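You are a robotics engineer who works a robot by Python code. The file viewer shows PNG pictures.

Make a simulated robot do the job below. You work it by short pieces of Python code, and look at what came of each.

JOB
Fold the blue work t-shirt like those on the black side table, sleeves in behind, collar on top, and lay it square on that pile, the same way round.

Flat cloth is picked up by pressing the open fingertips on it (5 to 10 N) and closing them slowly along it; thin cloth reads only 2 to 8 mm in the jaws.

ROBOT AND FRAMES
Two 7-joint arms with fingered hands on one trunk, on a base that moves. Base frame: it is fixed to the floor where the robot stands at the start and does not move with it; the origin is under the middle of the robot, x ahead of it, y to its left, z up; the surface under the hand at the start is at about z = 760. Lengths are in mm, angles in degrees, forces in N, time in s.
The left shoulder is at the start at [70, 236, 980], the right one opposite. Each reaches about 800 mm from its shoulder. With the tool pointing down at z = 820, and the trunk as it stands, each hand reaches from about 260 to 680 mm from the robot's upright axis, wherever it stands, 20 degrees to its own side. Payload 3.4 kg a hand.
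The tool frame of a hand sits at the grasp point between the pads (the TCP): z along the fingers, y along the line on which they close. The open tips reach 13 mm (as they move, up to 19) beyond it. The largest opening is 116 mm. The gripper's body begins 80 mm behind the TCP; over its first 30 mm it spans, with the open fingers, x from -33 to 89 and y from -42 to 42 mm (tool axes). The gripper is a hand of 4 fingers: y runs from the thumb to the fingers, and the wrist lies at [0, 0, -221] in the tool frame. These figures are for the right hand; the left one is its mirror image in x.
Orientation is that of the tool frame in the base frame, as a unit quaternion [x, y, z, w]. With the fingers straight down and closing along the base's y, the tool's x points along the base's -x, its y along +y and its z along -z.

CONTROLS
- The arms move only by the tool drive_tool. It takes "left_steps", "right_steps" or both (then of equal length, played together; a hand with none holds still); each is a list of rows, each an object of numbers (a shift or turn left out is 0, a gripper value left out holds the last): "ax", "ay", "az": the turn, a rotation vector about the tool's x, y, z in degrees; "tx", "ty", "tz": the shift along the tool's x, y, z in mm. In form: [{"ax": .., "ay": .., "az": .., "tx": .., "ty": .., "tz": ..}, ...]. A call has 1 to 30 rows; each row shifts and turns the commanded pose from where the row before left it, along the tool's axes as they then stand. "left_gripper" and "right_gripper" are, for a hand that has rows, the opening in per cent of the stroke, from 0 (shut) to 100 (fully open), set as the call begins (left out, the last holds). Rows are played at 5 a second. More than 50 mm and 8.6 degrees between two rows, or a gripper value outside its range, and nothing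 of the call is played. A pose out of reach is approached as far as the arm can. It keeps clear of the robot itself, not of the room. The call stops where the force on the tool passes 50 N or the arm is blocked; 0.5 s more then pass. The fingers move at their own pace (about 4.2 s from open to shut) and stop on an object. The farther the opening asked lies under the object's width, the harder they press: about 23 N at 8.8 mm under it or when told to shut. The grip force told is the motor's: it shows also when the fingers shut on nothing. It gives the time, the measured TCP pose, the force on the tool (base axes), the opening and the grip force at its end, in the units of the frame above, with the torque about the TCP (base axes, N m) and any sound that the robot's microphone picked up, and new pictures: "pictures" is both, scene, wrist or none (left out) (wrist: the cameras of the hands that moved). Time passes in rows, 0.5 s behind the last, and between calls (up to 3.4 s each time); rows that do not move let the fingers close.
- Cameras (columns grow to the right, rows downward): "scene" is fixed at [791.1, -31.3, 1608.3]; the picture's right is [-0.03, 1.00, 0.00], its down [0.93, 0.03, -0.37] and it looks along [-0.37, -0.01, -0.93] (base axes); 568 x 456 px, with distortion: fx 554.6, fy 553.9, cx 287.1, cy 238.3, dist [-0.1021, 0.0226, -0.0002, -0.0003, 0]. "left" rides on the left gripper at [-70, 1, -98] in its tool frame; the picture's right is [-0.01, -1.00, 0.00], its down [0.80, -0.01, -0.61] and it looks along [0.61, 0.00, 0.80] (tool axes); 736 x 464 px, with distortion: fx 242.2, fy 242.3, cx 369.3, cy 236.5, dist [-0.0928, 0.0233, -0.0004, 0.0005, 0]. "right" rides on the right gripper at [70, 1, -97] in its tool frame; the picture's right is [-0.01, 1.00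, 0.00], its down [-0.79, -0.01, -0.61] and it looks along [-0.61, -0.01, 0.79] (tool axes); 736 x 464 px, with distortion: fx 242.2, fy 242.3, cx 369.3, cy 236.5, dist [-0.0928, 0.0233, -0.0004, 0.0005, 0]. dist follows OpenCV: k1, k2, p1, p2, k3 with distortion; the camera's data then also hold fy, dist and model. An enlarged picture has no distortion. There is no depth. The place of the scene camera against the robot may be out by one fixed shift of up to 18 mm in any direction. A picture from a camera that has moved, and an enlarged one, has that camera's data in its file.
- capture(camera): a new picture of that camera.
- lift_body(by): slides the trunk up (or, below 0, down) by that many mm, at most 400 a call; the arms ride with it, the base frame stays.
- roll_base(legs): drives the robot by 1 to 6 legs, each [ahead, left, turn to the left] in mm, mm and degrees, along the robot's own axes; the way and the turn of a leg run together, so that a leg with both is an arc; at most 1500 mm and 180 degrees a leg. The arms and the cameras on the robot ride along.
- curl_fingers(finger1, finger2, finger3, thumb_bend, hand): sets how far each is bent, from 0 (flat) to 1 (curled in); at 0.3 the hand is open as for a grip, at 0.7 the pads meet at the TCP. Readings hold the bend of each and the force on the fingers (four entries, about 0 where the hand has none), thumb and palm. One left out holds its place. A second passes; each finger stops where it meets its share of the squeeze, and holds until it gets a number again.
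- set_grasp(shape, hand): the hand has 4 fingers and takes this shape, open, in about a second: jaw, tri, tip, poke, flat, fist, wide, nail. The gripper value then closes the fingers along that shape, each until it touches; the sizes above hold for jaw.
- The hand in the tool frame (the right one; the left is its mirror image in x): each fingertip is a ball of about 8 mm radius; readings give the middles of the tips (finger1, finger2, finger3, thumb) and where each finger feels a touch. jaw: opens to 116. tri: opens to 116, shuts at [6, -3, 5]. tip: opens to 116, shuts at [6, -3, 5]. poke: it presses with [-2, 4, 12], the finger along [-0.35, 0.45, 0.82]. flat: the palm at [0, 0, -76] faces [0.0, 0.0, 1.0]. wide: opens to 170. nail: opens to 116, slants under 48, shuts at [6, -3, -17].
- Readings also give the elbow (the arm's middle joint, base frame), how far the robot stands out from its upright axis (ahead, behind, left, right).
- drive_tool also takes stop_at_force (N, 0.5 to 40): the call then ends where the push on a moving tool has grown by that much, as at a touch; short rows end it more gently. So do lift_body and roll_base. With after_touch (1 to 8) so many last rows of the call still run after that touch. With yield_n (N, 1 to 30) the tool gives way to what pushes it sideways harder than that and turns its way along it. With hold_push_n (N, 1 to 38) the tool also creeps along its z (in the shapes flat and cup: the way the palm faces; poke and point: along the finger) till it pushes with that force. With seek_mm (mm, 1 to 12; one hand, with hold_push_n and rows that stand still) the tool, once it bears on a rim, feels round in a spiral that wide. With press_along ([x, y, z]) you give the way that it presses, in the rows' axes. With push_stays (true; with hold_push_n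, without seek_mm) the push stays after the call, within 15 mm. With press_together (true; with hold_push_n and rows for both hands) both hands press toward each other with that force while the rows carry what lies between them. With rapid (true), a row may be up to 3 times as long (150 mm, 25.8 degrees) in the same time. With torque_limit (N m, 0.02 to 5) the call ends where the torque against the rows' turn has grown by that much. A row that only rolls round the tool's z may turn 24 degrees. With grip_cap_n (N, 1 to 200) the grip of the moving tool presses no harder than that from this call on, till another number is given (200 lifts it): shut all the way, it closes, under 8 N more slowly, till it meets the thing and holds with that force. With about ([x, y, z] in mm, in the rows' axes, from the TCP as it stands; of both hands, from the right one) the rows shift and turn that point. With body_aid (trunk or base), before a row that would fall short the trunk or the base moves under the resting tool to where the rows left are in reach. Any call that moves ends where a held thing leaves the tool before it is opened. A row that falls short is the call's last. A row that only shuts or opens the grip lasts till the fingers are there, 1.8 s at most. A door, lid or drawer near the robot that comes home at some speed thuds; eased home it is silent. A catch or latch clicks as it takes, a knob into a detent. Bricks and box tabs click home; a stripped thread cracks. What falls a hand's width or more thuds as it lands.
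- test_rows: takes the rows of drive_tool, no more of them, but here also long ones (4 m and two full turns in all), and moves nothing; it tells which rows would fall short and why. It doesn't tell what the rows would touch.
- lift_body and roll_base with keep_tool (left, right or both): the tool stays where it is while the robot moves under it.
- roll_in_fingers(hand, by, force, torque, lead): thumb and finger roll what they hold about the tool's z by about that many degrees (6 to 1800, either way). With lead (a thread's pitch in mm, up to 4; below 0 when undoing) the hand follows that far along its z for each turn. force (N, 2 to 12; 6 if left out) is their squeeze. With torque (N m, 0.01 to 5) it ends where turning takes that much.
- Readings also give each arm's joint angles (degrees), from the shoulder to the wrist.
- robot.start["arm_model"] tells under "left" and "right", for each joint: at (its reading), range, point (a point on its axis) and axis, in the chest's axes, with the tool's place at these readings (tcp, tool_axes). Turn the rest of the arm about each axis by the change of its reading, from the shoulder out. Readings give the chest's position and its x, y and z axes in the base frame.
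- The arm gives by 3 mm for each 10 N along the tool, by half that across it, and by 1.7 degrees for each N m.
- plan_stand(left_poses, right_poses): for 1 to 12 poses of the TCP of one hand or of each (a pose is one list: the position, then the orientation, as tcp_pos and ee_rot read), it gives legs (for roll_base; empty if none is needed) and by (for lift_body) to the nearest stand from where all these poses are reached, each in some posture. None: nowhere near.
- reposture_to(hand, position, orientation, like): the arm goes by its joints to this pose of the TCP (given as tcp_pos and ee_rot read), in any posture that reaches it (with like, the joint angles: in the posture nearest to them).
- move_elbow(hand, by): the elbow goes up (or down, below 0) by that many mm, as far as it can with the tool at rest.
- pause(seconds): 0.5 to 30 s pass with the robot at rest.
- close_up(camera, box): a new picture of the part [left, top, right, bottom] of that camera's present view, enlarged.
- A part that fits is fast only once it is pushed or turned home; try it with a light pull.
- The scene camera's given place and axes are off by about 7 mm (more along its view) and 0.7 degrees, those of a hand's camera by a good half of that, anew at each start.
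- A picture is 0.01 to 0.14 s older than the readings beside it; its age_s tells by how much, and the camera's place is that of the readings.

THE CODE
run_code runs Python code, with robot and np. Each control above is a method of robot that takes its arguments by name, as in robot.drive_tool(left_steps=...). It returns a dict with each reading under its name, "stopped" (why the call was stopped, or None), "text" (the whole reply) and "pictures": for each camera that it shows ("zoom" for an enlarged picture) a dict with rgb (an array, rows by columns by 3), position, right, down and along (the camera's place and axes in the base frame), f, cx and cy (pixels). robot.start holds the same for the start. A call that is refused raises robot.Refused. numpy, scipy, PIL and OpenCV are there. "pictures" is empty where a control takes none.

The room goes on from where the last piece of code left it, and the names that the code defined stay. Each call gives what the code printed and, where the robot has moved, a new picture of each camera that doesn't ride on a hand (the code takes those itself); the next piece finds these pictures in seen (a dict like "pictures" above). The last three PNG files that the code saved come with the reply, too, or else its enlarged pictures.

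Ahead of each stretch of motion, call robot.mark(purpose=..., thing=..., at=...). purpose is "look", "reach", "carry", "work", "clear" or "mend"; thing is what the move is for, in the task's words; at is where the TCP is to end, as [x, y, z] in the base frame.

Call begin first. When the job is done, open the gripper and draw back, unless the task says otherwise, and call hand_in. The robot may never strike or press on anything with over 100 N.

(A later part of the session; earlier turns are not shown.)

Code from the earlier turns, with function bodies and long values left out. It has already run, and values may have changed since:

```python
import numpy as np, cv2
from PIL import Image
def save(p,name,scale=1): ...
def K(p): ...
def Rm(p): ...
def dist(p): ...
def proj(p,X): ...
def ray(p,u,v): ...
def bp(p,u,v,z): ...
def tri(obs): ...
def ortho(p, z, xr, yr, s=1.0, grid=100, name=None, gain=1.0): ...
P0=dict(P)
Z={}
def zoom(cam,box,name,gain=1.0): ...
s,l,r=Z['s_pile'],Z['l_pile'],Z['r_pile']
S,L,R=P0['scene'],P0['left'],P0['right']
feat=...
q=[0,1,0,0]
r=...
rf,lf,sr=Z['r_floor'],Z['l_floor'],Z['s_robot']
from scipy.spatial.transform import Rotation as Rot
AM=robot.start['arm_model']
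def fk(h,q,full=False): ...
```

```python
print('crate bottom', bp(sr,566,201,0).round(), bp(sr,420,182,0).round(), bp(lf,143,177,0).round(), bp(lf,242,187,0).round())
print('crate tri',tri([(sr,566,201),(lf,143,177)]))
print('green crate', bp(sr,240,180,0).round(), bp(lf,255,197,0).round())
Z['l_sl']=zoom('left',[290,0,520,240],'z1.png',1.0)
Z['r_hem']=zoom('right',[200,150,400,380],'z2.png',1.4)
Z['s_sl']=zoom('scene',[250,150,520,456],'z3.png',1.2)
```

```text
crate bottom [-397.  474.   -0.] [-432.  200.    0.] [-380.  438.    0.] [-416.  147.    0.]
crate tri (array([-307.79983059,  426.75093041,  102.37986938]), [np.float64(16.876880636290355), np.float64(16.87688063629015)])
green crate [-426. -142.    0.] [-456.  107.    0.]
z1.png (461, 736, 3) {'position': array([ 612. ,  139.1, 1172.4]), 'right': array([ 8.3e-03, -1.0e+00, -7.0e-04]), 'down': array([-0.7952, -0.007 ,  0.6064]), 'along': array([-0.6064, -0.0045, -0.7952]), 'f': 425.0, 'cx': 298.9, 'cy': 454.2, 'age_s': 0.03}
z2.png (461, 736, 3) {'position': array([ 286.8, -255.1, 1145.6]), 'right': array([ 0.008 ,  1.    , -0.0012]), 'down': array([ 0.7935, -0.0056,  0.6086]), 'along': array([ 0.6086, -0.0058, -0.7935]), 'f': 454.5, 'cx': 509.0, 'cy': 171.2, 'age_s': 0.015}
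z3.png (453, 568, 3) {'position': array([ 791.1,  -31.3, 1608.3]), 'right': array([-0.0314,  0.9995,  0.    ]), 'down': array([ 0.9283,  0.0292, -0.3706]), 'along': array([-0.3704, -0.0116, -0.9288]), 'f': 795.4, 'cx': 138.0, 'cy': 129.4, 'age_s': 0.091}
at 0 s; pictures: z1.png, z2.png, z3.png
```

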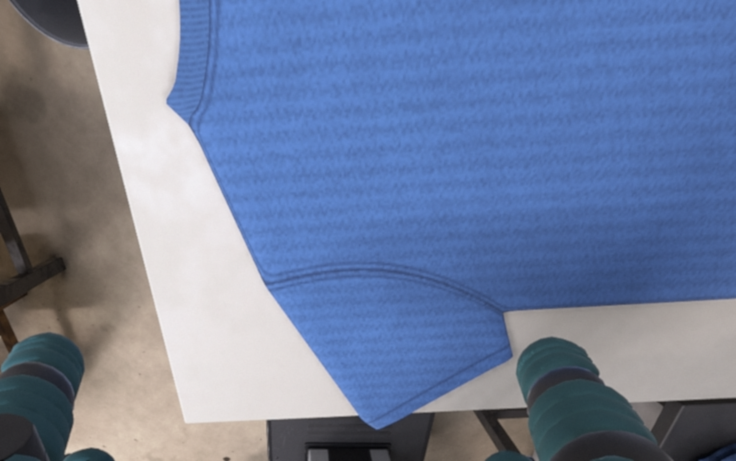

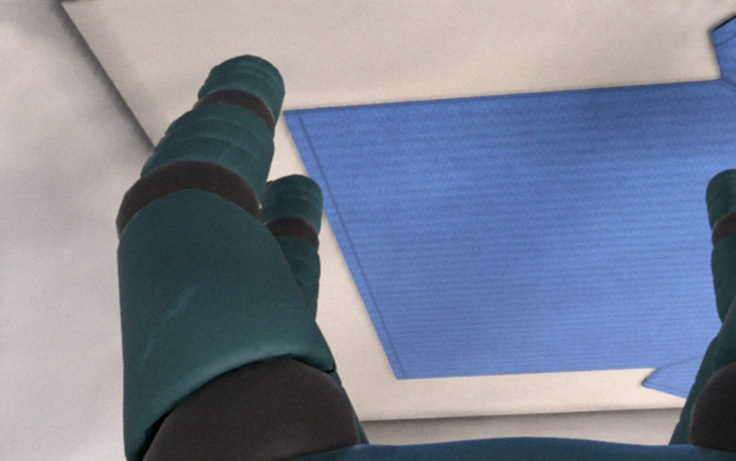

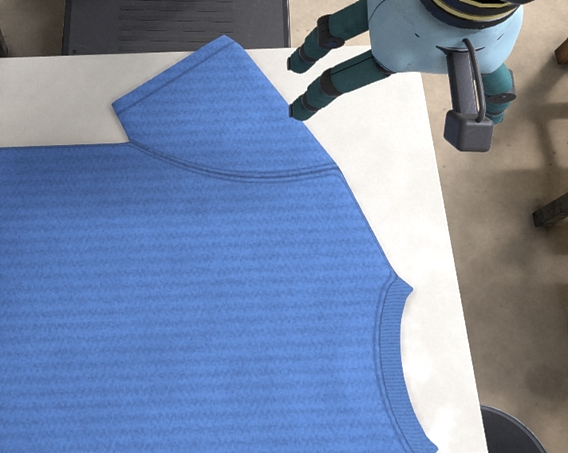

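```python
from scipy.spatial.transform import Slerp
from scipy.interpolate import CubicSpline
TH=3.9; O=np.array([504,-473.5,760.0])
eu=np.array([np.cos(np.radians(TH)),np.sin(np.radians(TH)),0]); ev=np.array([-eu[1],eu[0],0]); ez=np.array([0,0,1.])
def W(u,v,h=0): return O+u*eu+v*ev+h*ez
def UV(p): 
    d=np.array(p,float)-O; return np.array([d@eu,d@ev,d[2]]).round(1)
R0=Rot.from_quat([0,1,0,0])
def ori(yaw=0,tu=0,tv=0):
    # yaw about z on top of TH; tu>0: fingers point toward +u ; tv>0: fingers point toward +v
    return Rot.from_rotvec(np.radians(tv)*eu)*Rot.from_rotvec(-np.radians(tu)*ev)*Rot.from_euler('z',TH+yaw,degrees=True)*R0
ST=dict(robot.start)
def pose(h): return np.array(ST[h+'_tcp_pos'],float),Rot.from_quat(ST[h+'_ee_rot'])
def torows(start,poses):
    p,R_=start;rows=[]
    for q,Q in poses:
        t=R_.inv().apply(q-p);a=np.degrees((R_.inv()*Q).as_rotvec())
        rows.append(dict(tx=round(float(t[0]),3),ty=round(float(t[1]),3),tz=round(float(t[2]),3),ax=round(float(a[0]),3),ay=round(float(a[1]),3),az=round(float(a[2]),3)))
        p,R_=q,Q
    return rows
def ease(n,k=0.75):
    t=np.arange(1,n+1)/n
    return (1-k)*t+k*(1-np.cos(np.pi*t))/2
def path(keys,n,ts=None,k=0.75):
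    ps=np.array([a[0] for a in keys]);rs=Rot.concatenate([a[1] for a in keys])
    if ts is None:
        d=np.r_[0,np.cumsum(np.linalg.norm(np.diff(ps,axis=0),axis=1)+1e-3)];ts=d/d[-1]
    cs=CubicSpline(ts,ps,bc_type='natural');sl=Slerp(ts,rs)
    return [(cs(t),sl(min(max(t,0),1))) for t in ease(n,k)]
def show(r=None):
    r=r or ST
    print('t',r.get('time_s'),'stopped',r.get('stopped'),'base',r.get('robot x, y, heading'),'chest z',r['chest position'][2])
    for h in('left','right'):
        print(' ',h,r[h+'_tcp_pos'],'uv',UV(r[h+'_tcp_pos']),'F',r[h+'_force'],'gap',r[h+'_finger_gap'],'grip',r[h+'_gripper_force'],'ff',r[h+'_finger forces'],'\n     q',r[h+'_joint angles'],'elbow',r[h+'_elbow'])
def upd(r):
    global ST
    ST={**ST,**r};show();return r
def drive(L=None,Rr=None,test=False,**kw):
    a={}
    if L is not None:a['left_steps']=torows(pose('left'),L)
    if Rr is not None:a['right_steps']=torows(pose('right'),Rr)
    if test:
        r=robot.test_rows(**a);print(r['text']);return r
    return upd(robot.drive_tool(**a,**kw))
def tcp_for_tip(tip,Q,xoff,reach=18):
    # TCP such that the pair of tips at tool x=xoff has its lowest point at `tip`
    c=np.array(tip)+8*ez
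    return c-Q.apply([xoff,0,reach-8])
Q1=ori(0,-10)
gL=tcp_for_tip(W(-97,514,2),Q1,-19); gR=tcp_for_tip(W(13,40,2),Q1,-19)
print(gL,gR,Q1.apply([0,0,1]),Q1.apply([-19,0,0]))
Lp=path([pose('left'),(gL+[15,12,110],Q1),(gL+[0,0,30],Q1)],14,ts=[0,.68,1])
Rp=path([pose('right'),(gR+[-15,-0,110],Q1),(gR+[0,0,30],Q1)],14,ts=[0,.68,1])
drive(Lp,Rp,test=True)
Q2=ori(0,-25)
for tr in (100,130,150,170):
    print(tr); drive(Lp+[(gL-tr*eu+80*ez,Q2)],Rp+[(gR-tr*eu+90*ez,Q2)],test=True)
```

```text
[355.32920908  31.55768571 783.14739291] [ 497.31372752 -433.86298048  783.14739291] [-0.17324606 -0.01181073 -0.98480775] [18.66801704  1.27265773 -3.29931538]
every row is in reach
left fingertips at the last pose, as now bent (base frame): [[368.0, 100.0, 805.0], [330.0, 97.0, 811.0], [339.0, -35.0, 811.0], [377.0, -32.0, 805.0]]
right fingertips at the last pose, as now bent (base frame): [[472.0, -369.0, 812.0], [510.0, -366.0, 806.0], [518.0, -498.0, 806.0], [481.0, -500.0, 812.0]]
100
every row is in reach
left fingertips at the last pose, as now bent (base frame): [[265.0, 93.0, 850.0], [231.0, 90.0, 866.0], [240.0, -41.0, 866.0], [274.0, -39.0, 850.0]]
right fingertips at the last pose, as now bent (base frame): [[373.0, -375.0, 877.0], [407.0, -373.0, 861.0], [416.0, -505.0, 861.0], [381.0, -507.0, 877.0]]
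130
every row is in reach
left fingertips at the last pose, as now bent (base frame): [[235.0, 91.0, 850.0], [201.0, 88.0, 866.0], [210.0, -43.0, 866.0], [244.0, -41.0, 850.0]]
right fingertips at the last pose, as now bent (base frame): [[343.0, -377.0, 877.0], [377.0, -375.0, 861.0], [386.0, -507.0, 861.0], [352.0, -509.0, 877.0]]
150
every row is in reach
left fingertips at the last pose, as now bent (base frame): [[215.0, 89.0, 850.0], [181.0, 87.0, 866.0], [190.0, -45.0, 866.0], [224.0, -43.0, 850.0]]
right fingertips at the last pose, as now bent (base frame): [[323.0, -379.0, 877.0], [357.0, -376.0, 861.0], [366.0, -508.0, 861.0], [332.0, -510.0, 877.0]]
170
every row is in reach
left fingertips at the last pose, as now bent (base frame): [[195.0, 88.0, 850.0], [161.0, 85.0, 866.0], [170.0, -46.0, 866.0], [204.0, -44.0, 850.0]]
right fingertips at the last pose, as now bent (base frame): [[303.0, -380.0, 877.0], [337.0, -378.0, 861.0], [346.0, -509.0, 861.0], [312.0, -512.0, 877.0]]
at 0 s; pictures: scene
```

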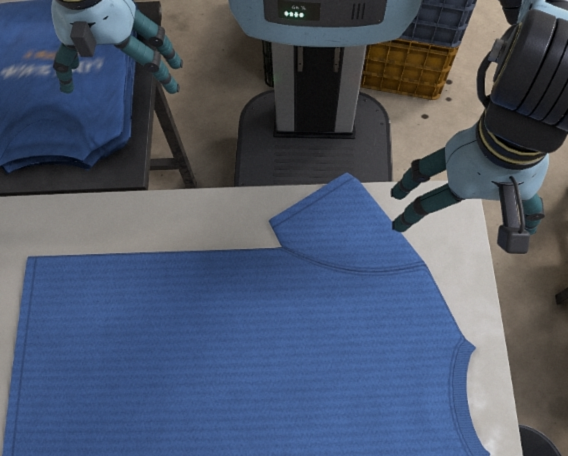

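```python
robot.mark(purpose='reach',thing='blue work t-shirt: near sleeve and hem corner',at=[float(x) for x in gL.round()])
r=drive(Lp,Rp,left_gripper=36,right_gripper=36,pictures='both')
print(r['left_fingertips'],r['right_fingertips'])
def tips(h,r=None):
    r=r or ST
    return np.array(r[h+'_tcp_pos'])+Rot.from_quat(r[h+'_ee_rot']).apply(np.array(r[h+'_fingertips']))
for h in('left','right'): print(h,[UV(t).tolist() for t in tips(h)])
P=r['pictures']
save(P['left'],'left.png',1.6);save(P['right'],'right.png',1.6);save(P['scene'],'scene.png',2)
```

```text
t 4.0 stopped None base [-1.5, 1.2, 0.1] chest z 980.8
  left [354.5, 32.3, 812.7] uv [-114.8  514.8   52.7] F [-0.3, 0.5, 0.4] gap 41.8 grip 0.1 ff [0.0, 0.1, 0.0, 0.0, 0.0, 0.1] 
     q [132.3, 17.2, -123.2, 109.4, -43.6, 66.9, -19.1] elbow [279.0, 294.0, 1150.0]
  right [496.2, -433.2, 814.3] uv [-5.  40.7 54.3] F [0.6, 0.0, -0.2] gap 41.8 grip 0.0 ff [0.0, 0.1, 0.0, 0.0, 0.0, 0.0] 
     q [-50.2, 130.5, 33.8, 71.0, 121.9, -87.6, -88.3] elbow [231.0, -434.0, 1084.0]
[[-19.3, 27.6, 4.2], [18.7, 28.4, 4.3], [19.2, -27.5, 4.1], [-19.2, -29.3, 5.1]] [[19.0, 28.7, 5.0], [-18.8, 28.9, 4.9], [-19.0, -29.4, 4.7], [18.6, -28.9, 4.5]]
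left [[-96.5, 542.4, 45.2], [-133.9, 543.2, 51.7], [-134.4, 487.3, 52.0], [-96.7, 485.5, 44.3]]
right [[-24.5, 69.5, 52.7], [12.7, 69.6, 46.2], [12.7, 11.3, 46.4], [-24.2, 11.9, 53.1]]
at 4 s; pictures: scene, left.png, right.png, scene.png
```

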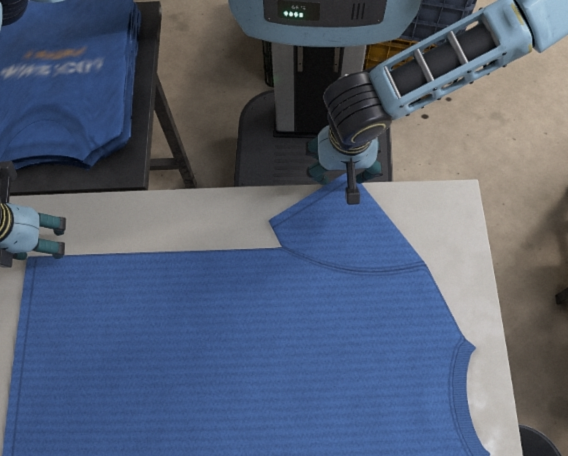

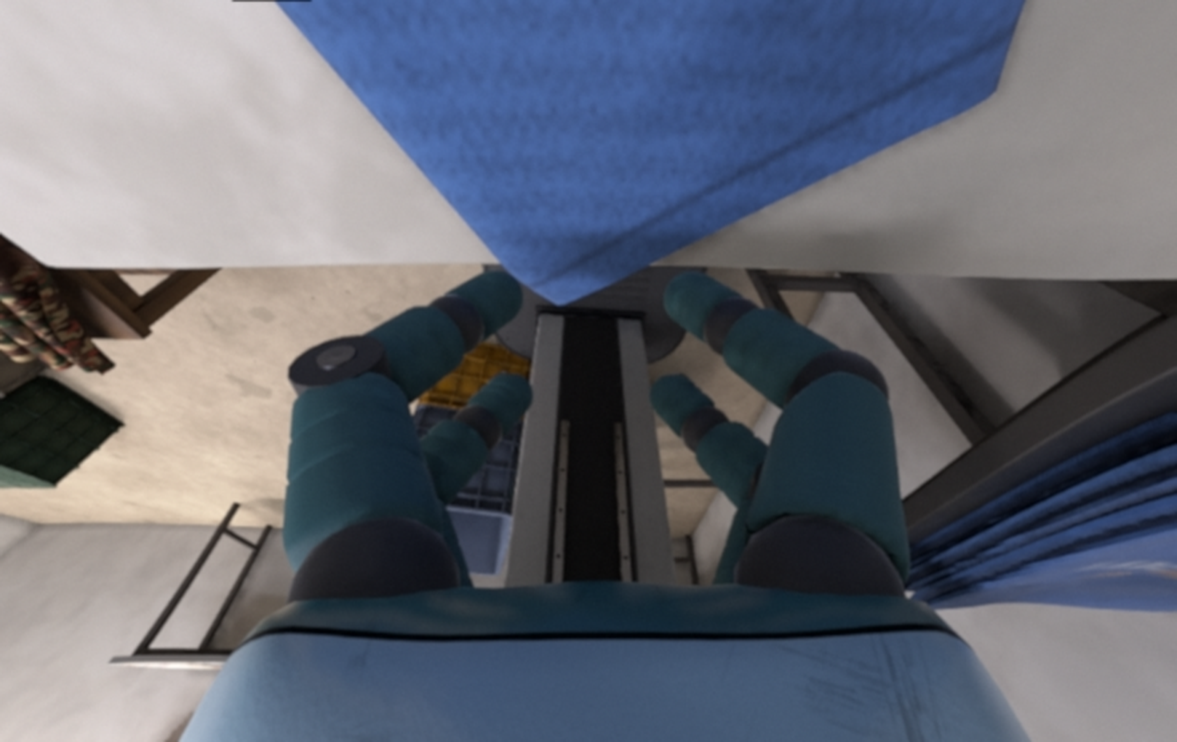

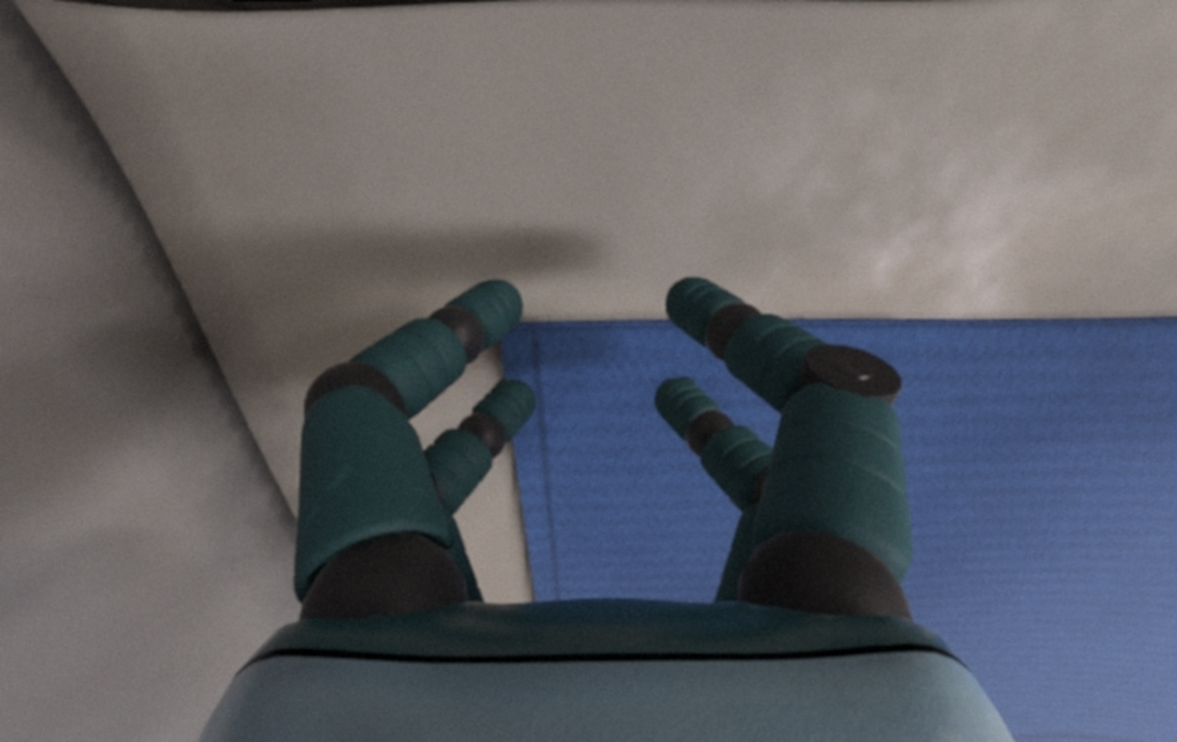

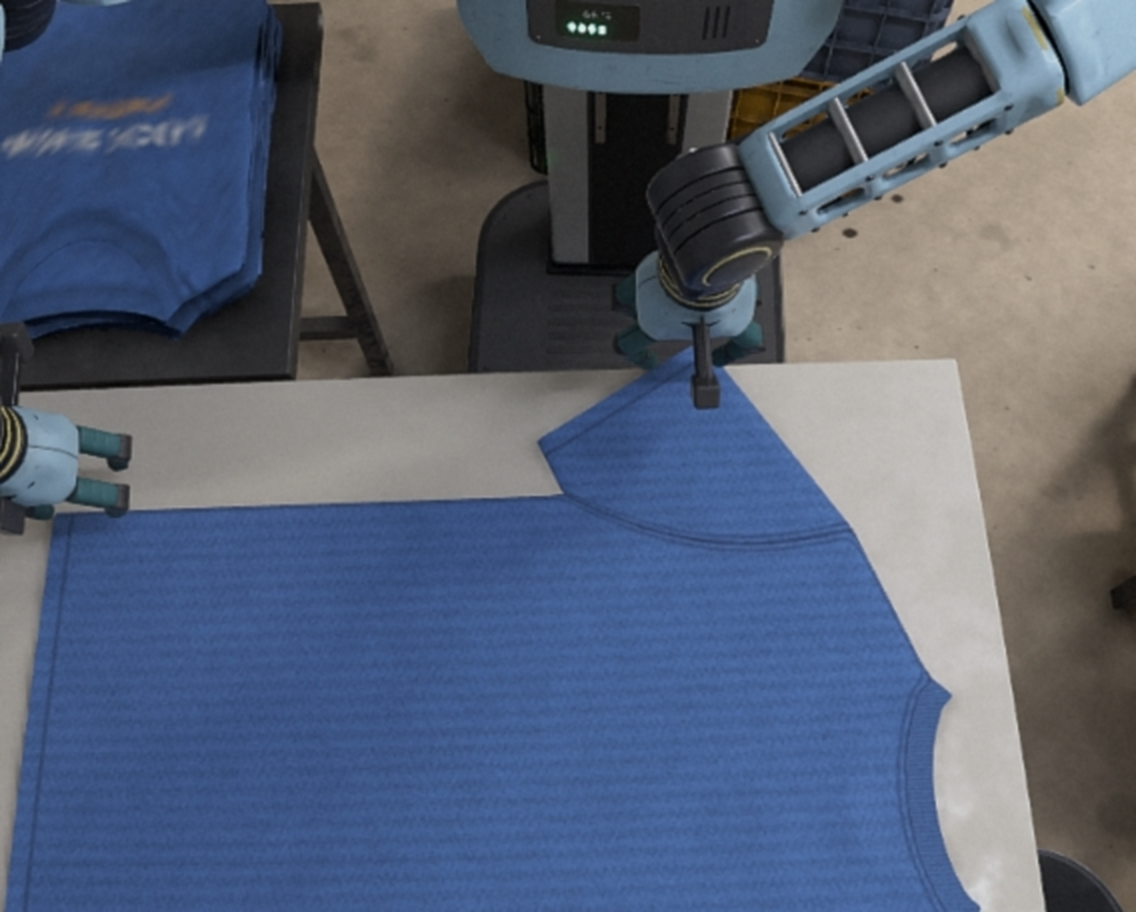

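```python
def orthouv(p,h,ur,vr,s=1.0,grid=50,name=None,gain=1.0,marks=()):
    us=np.arange(ur[0],ur[1],1/s);vs=np.arange(vr[0],vr[1],1/s)
    UU,VV=np.meshgrid(us,vs,indexing='ij')
    X=O+UU.reshape(-1,1)*eu+VV.reshape(-1,1)*ev+h*ez
    uv=proj(p,X).reshape(*UU.shape,2).astype(np.float32)
    im=cv2.remap(p['rgb'].astype(np.uint8),uv[...,0],uv[...,1],cv2.INTER_CUBIC)
    im=np.clip(im.astype(float)*gain,0,255).astype(np.uint8)
    if grid:
        ov=im.copy()
        gu=range(int(np.ceil(ur[0]/grid))*grid,ur[1],grid);gv=range(int(np.ceil(vr[0]/grid))*grid,vr[1],grid)
        for x in gu: r_=int((x-ur[0])*s);cv2.line(ov,(0,r_),(im.shape[1],r_),(255,255,0),1)
        for y in gv: c=int((y-vr[0])*s);cv2.line(ov,(c,0),(c,im.shape[0]),(255,255,0),1)
        im=cv2.addWeighted(ov,0.25,im,0.75,0)
        for x in gu: cv2.putText(im,str(x),(2,int((x-ur[0])*s)-2),cv2.FONT_HERSHEY_SIMPLEX,0.42,(255,60,0),1)
        for y in gv: cv2.putText(im,str(y),(int((y-vr[0])*s)+2,12),cv2.FONT_HERSHEY_SIMPLEX,0.42,(255,60,0),1)
    for m in marks: cv2.circle(im,(int((m[1]-vr[0])*s),int((m[0]-ur[0])*s)),int(8*s),(255,0,0),1)
    if name: Image.fromarray(im).save(name)
    return im
P1=dict(P)
a=orthouv(P['left'],2,(-170,0),(400,620),3,marks=[UV(t) for t in tips('left')],gain=1.2)
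b=orthouv(P['right'],2,(-60,110),(-60,160),3,marks=[UV(t) for t in tips('right')],gain=1.4)
Image.fromarray(np.hstack([b,a])).save('a.png')
# scene camera correction from known table points
from scipy.optimize import least_squares
zs=Z['s_sl']
known=[((55,514),(504,-473.3,762)),((538,442),(430.1,-82,762)),((696,345),(336.8,44.5,761)),((563,494),(475.3,-59.5,762)),((851,526),(497,166.8,762)),((951,696),(628,236.5,762)),((954,358),(343.3,264,760))]
obs=[(S,(a_[0]-.5)/2,(a_[1]-.5)/2,X) for a_,X in known]+[(Z['s_pile'],36,359,(357.5,-538.5,802.3)),(Z['s_pile'],216,351,(345.2,-394.1,801.2))]
def corr(p,x):
    q=dict(p);Rr=Rot.from_rotvec(x[3:6]*np.pi/180)
    q['position']=np.array(p['position'])+x[:3]
    for k in('right','down','along'):q[k]=Rr.apply(p[k])
    return q
def res(x): return np.r_[np.concatenate([(proj(corr(p,x),X)[0]-[u,v])*554/p['f'] for p,u,v,X in obs]),x[:3]/15,x[3:]/0.7]
XS=least_squares(res,np.zeros(6)).x;print(XS.round(2),res(XS).round(1))
def SC(p): return corr(p,XS)
orthouv(SC(P['scene']),2,(-550,350),(-200,800),1.2,name='b.png',gain=1.2)
```

```text
[ -4.47   5.95 -21.21  -1.08  -0.14   0.1 ] [ 0.5  0.5  0.3  0.1 -1.1 -0.2  0.6  0.5 -0.3  0.8  0.4 -0.7 -0.3  0.3
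 -0.7 -0.3  0.6 -1.  -0.3  0.4 -1.4 -1.5 -0.2  0.1]
at 4 s; pictures: a.png, b.png
```

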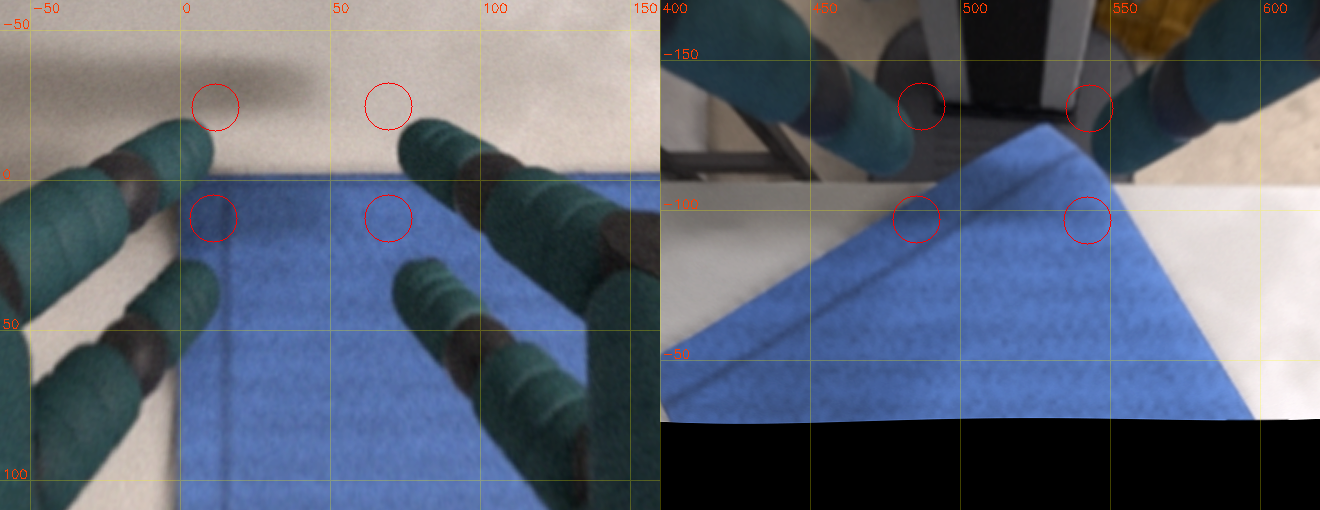

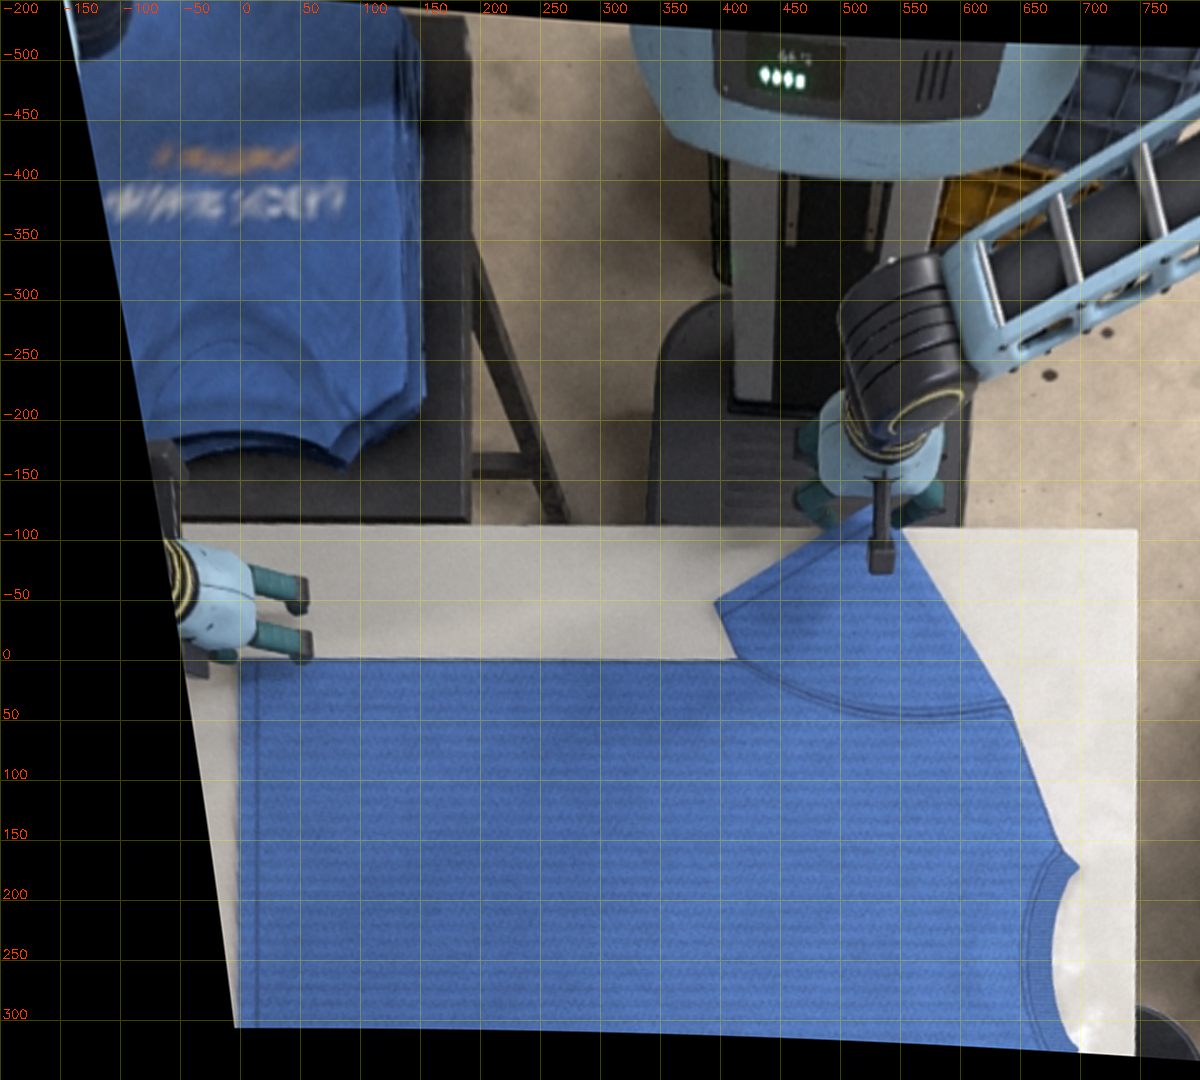

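```python
pl,pr=pose('left')[0],pose('right')[0]
Lp=path([pose('left'),(pl+4*eu+1*ev-30*ez,Q1)],4)
Rp=path([pose('right'),(pr+0*eu-0*ev-31*ez,Q1)],4)
r=drive(Lp,Rp)
z=[dict(tz=0)]
r=upd(robot.drive_tool(left_steps=z*5,right_steps=z*5,hold_push_n=7,pictures='wrist'))
print(r['text'][:600])
for h in('left','right'): print(h,[UV(t).tolist() for t in tips(h)])
P=r['pictures']
def crop(p,box,s): 
    im=Image.fromarray(p['rgb'].astype(np.uint8)).crop(box);return np.array(im.resize((int(im.width*s),int(im.height*s)),Image.LANCZOS))
def both(P,name='w.png',gain=1.3,box=(160,60,580,400),s=1.7):
    Image.fromarray(np.clip(np.hstack([crop(P['right'],box,s),crop(P['left'],box,s)])*gain,0,255).astype(np.uint8)).save(name)
both(P)
```

```text
t 5.4 stopped None base [-1.5, 1.2, 0.1] chest z 980.8
  left [358.4, 33.9, 782.7] uv [-110.8  516.1   22.7] F [0.0, 0.2, 0.4] gap 41.8 grip 0.1 ff [0.0, 0.0, 0.0, 0.0, 0.0, 0.0] 
     q [129.3, 16.1, -125.5, 109.7, -46.9, 63.0, -18.5] elbow [289.0, 289.0, 1139.0]
  right [496.5, -433.3, 783.2] uv [-4.7 40.6 23.2] F [0.3, 0.2, 0.0] gap 41.8 grip 0.0 ff [0.0, 0.0, 0.0, 0.0, 0.0, 0.1] 
     q [-53.6, 130.2, 33.6, 71.6, 121.3, -83.8, -88.5] elbow [236.0, -435.0, 1073.0]
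t 6.7 stopped None base [-1.5, 1.2, 0.1] chest z 981.0
  left [357.3, 33.6, 777.6] uv [-111.9  515.9   17.6] F [0.7, 0.0, 6.9] gap 42.0 grip 0.0 ff [0.0, 0.0, 0.1, 0.1, 0.0, 0.0] 
     q [128.8, 15.6, -125.9, 109.9, -47.6, 62.1, -18.0] elbow [291.0, 287.0, 1137.0]
  right [495.1, -433.0, 778.2] uv [-6.1 41.  18.2] F [1.3, -0.2, 7.1] gap 42.2 grip 0.0 ff [0.0, 0.0, 0.1, 0.1, 0.0, 0.0] 
     q [-54.0, 129.8, 33.5, 72.1, 121.0, -82.8, -88.3] elbow [236.0, -436.0, 1072.0]
time_s: 6.7
left_tcp_pos: [357.3, 33.6, 777.6]
left_ee_rot: [-0.033, 0.996, -0.003, -0.082]
left_force: [0.7, 0.0, 6.9]
left_mean force: [0.21, 0.1, 3.1]
left_wrist_torque: [-0.02, -0.2, -0.02]
left_finger_gap: 42.0
left_gripper_force: 0.0
left_shape: jaw
left_bend: [0.56, 0.56, 0.56, 0.56]
left_finger forces: [0.0, 0.0, 0.1, 0.1, 0.0, 0.0]
left_fingertips: [[-18.8, 29.1, 4.5], [18.7, 28.4, 4.3], [19.2, -27.5, 4.1], [-19.1, -29.0, 4.3]]
left_joint angles: [128.8, 15.6, -125.9, 109.9, -47.6, 62.1, -18.0]
left_elbow: [291.0, 287.0, 1137.0]
right_tcp_pos: [495.1, -433.0, 778.2]
right_ee_rot: [-0.
left [[-94.0, 545.0, 10.1], [-131.0, 544.3, 16.4], [-131.5, 488.4, 16.7], [-93.8, 486.9, 10.3]]
right [[-25.8, 69.6, 16.5], [11.0, 70.0, 12.1], [11.9, 12.3, 11.8], [-25.1, 12.0, 16.9]]
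at 7 s; pictures: scene, w.png
```

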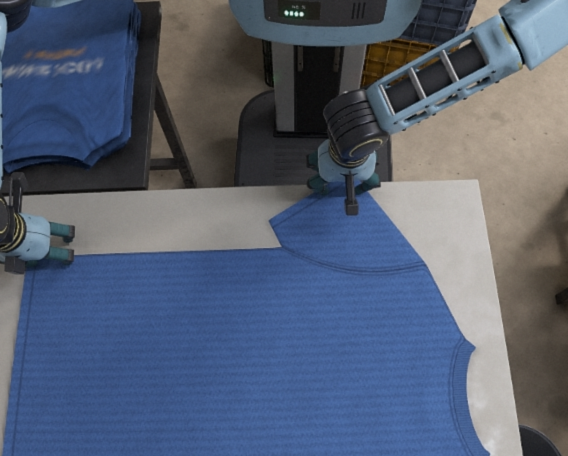

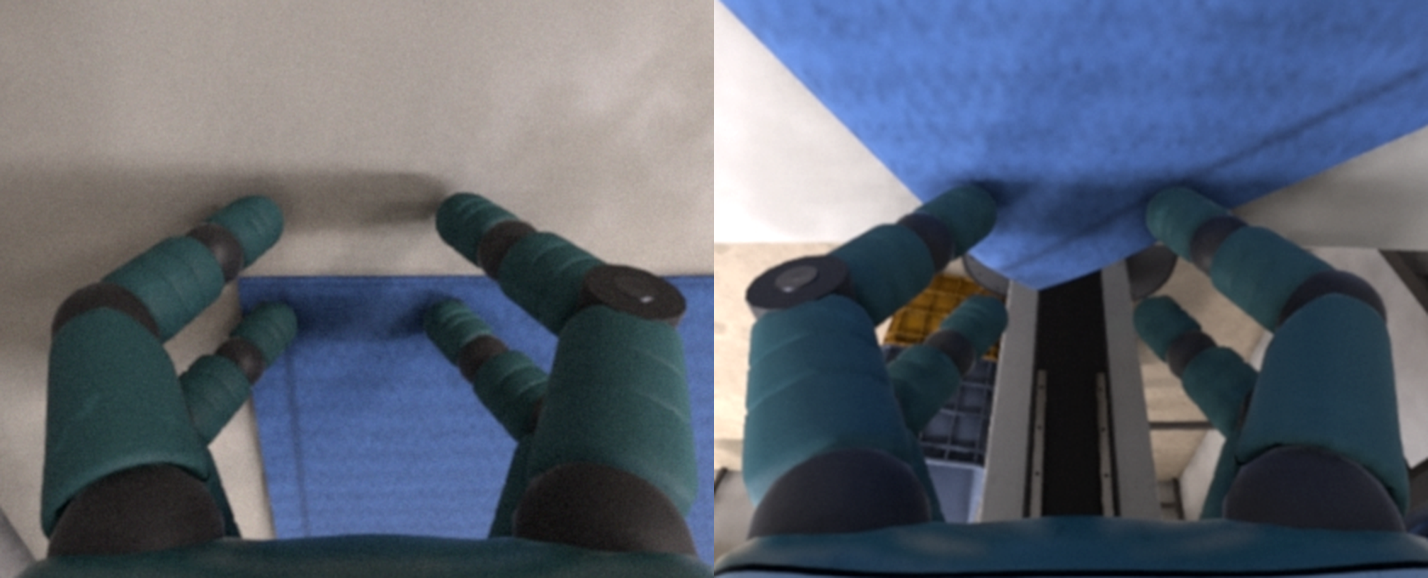

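```python
rowsR=[dict(ty=1.5)]*8+[dict(tz=0)]*3
r=upd(robot.drive_tool(left_steps=z*11,right_steps=rowsR,left_gripper=0,right_gripper=0,hold_push_n=7,pictures='wrist'))
for h in('left','right'): print(h,[UV(t).tolist() for t in tips(h)])
P=r['pictures'];both(P)
```

```text
t 9.7 stopped None base [-1.5, 1.3, 0.1] chest z 980.8
  left [357.2, 34.0, 775.8] uv [-111.9  516.3   15.8] F [0.3, -0.3, 2.8] gap 9.4 grip 22.8 ff [0.1, 0.0, 0.0, 0.1, 0.0, 0.0] 
     q [128.7, 15.7, -126.0, 110.1, -47.6, 62.0, -18.0] elbow [291.0, 288.0, 1136.0]
  right [493.6, -421.1, 775.8] uv [-6.8 53.  15.8] F [1.2, 0.5, 1.1] gap 0.0 grip 23.6 ff [0.1, 0.1, 0.0, 0.0, 0.1, 0.1] 
     q [-53.5, 130.0, 33.5, 74.5, 120.9, -82.3, -86.1] elbow [235.0, -435.0, 1073.0]
left [[-93.8, 529.2, 10.5], [-130.1, 521.5, 18.4], [-130.2, 511.4, 18.7], [-93.5, 512.6, 9.7]]
right [[-26.4, 59.9, 13.9], [12.1, 62.4, 12.0], [11.9, 45.6, 12.7], [-26.3, 51.0, 14.0]]
at 10 s; pictures: scene, w.png
```

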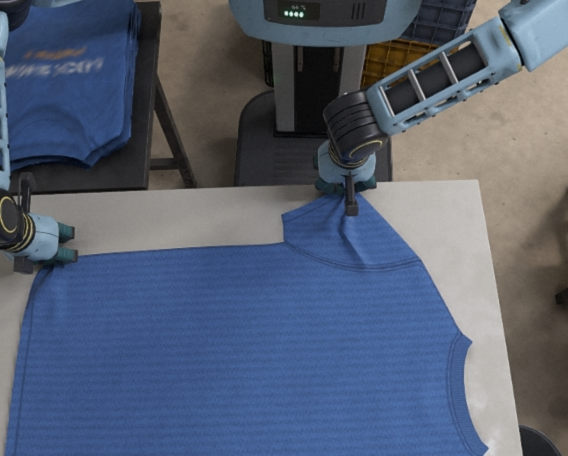

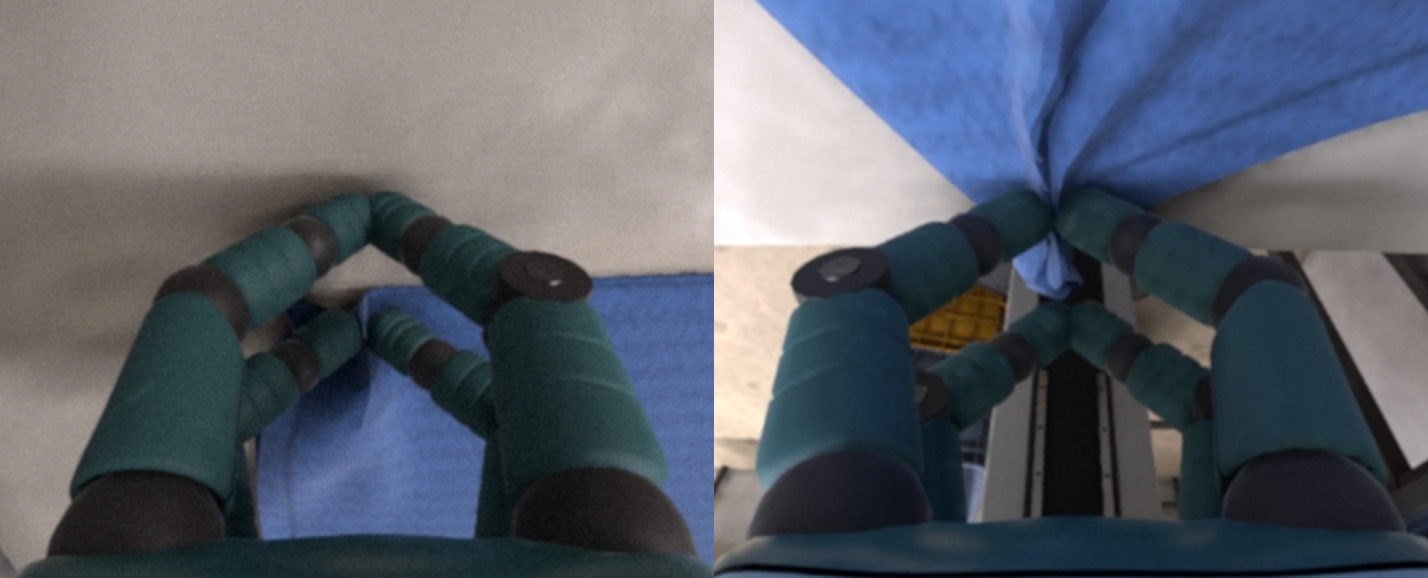

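```python
def sview(name='s.png',h=2,ur=(-200,340),vr=(-80,780),s=1.6,gain=1.25):
    p=robot.capture(camera='scene')['pictures']['scene']
    orthouv(SC(p),h,ur,vr,s,name=name,gain=gain);return p
p=sview()
Z['rg']=zoom('right',[300,180,450,330],'z1.png',1.5)
Z['lg']=zoom('left',[290,110,440,260],'z2.png',1.3)
```

```text
z1.png (461, 736, 3) {'position': array([ 441.9, -424.8,  884.2]), 'right': array([-6.460e-02,  9.979e-01,  3.000e-04]), 'down': array([0.886 , 0.0572, 0.4602]), 'along': array([ 0.4593,  0.03  , -0.8878]), 'f': 729.0, 'cx': 350.2, 'cy': 172.5, 'age_s': 0.018}
z2.png (461, 736, 3) {'position': array([442.1,  40. , 860.5]), 'right': array([ 0.0755, -0.9971, -0.0036]), 'down': array([-0.6818, -0.0543,  0.7295]), 'along': array([-0.7276, -0.0526, -0.684 ]), 'f': 722.2, 'cx': 381.7, 'cy': 389.9, 'age_s': 0.033}
at 12 s; pictures: s.png, z1.png, z2.png
```

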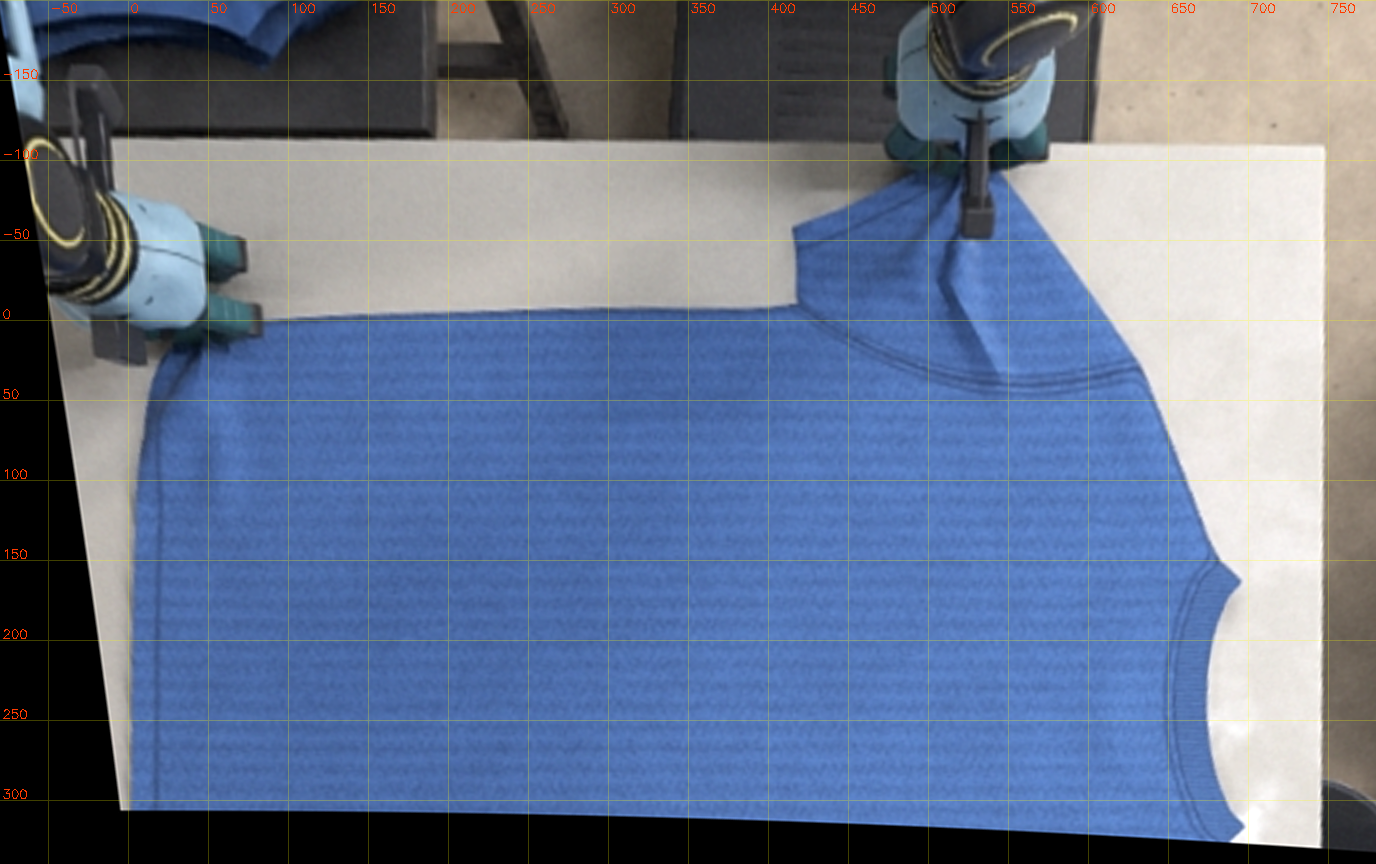

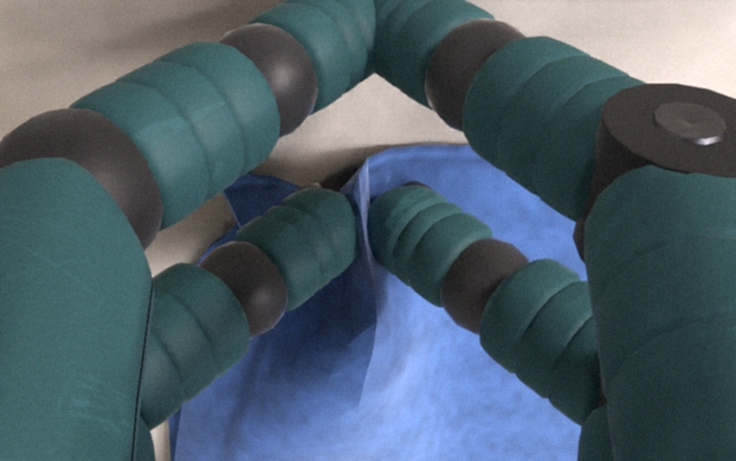

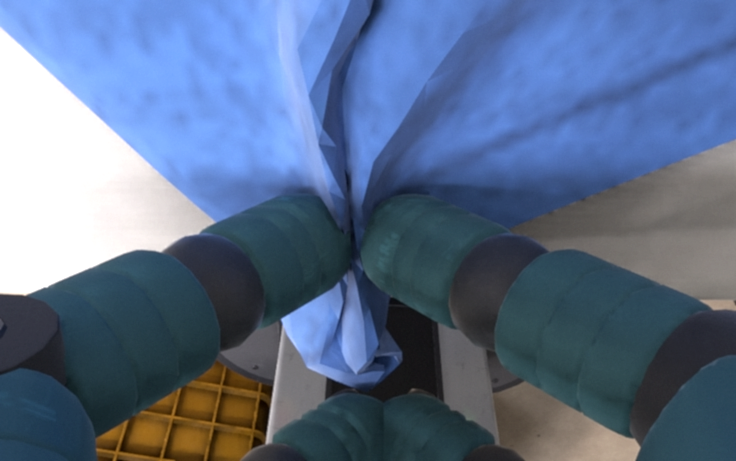

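```python
GP=np.array([-19,0,5.])
def gp(h,off=GP): 
    p,Q=pose(h);return p+Q.apply(off)
def at(g,Q,off=GP): return (np.array(g)-Q.apply(off),Q)
def gpath(h,keys,n,ts=None,k=0.75,off=GP):
    pp=path([(gp(h,off),pose(h)[1])]+keys,n,ts,k)
    return [at(g,Q,off) for g,Q in pp]
gl,gr=UV(gp('left')),UV(gp('right'));print(gl,gr)
Q2=ori(0,-25)
Lp=gpath('left',[(W(gl[0]-35,gl[1],42),ori(0,-15)),(W(gl[0]-165,gl[1],72),Q2)],18,ts=[0,.25,1])
Rp=gpath('right',[(W(gr[0]-35,gr[1],50),ori(0,-15)),(W(gr[0]-165,gr[1],90),Q2)],18,ts=[0,.25,1])
t=drive(Lp,Rp,test=True)
if t['text'].startswith('every'):
    robot.mark(purpose='work',thing='blue work t-shirt: draw it nearer by its near side',at=[float(x) for x in Lp[-1][0].round()])
    r=drive(Lp,Rp,pictures='wrist');P=r['pictures']
    Image.fromarray(np.vstack([P['right']['rgb'],P['left']['rgb']]).astype(np.uint8)).save('w.png')
    p=sview(ur=(-320,340))
```

```text
[-94.  516.3   7.7] [11.  53.1  7.6]
every row is in reach
left fingertips at the last pose, as now bent (base frame): [[211.0, 37.0, 834.0], [178.0, 27.0, 851.0], [178.0, 17.0, 851.0], [212.0, 20.0, 834.0]]
right fingertips at the last pose, as now bent (base frame): [[312.0, -426.0, 864.0], [348.0, -421.0, 853.0], [350.0, -437.0, 854.0], [313.0, -435.0, 865.0]]
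t 16.3 stopped None base [-1.5, 1.2, 0.1] chest z 979.8
  left [195.2, 22.8, 843.6] uv [-274.3  516.2   83.6] F [0.0, 0.3, -0.6] gap 7.4 grip 23.6 ff [0.1, 0.1, 0.1, 0.0, 0.0, 0.1] 
     q [135.0, 21.6, -112.2, 127.9, -28.6, 65.7, -8.0] elbow [264.0, 312.0, 1159.1]
  right [332.2, -431.6, 861.5] uv [-168.6   53.5  101.5] F [1.1, 0.1, -0.4] gap 0.0 grip 23.4 ff [0.1, 0.0, 0.0, 0.0, 0.0, 0.0] 
     q [-12.0, 117.9, 8.6, 101.8, 120.7, -104.6, -79.1] elbow [125.0, -476.0, 1103.0]
at 17 s; pictures: scene, w.png, s.png
```

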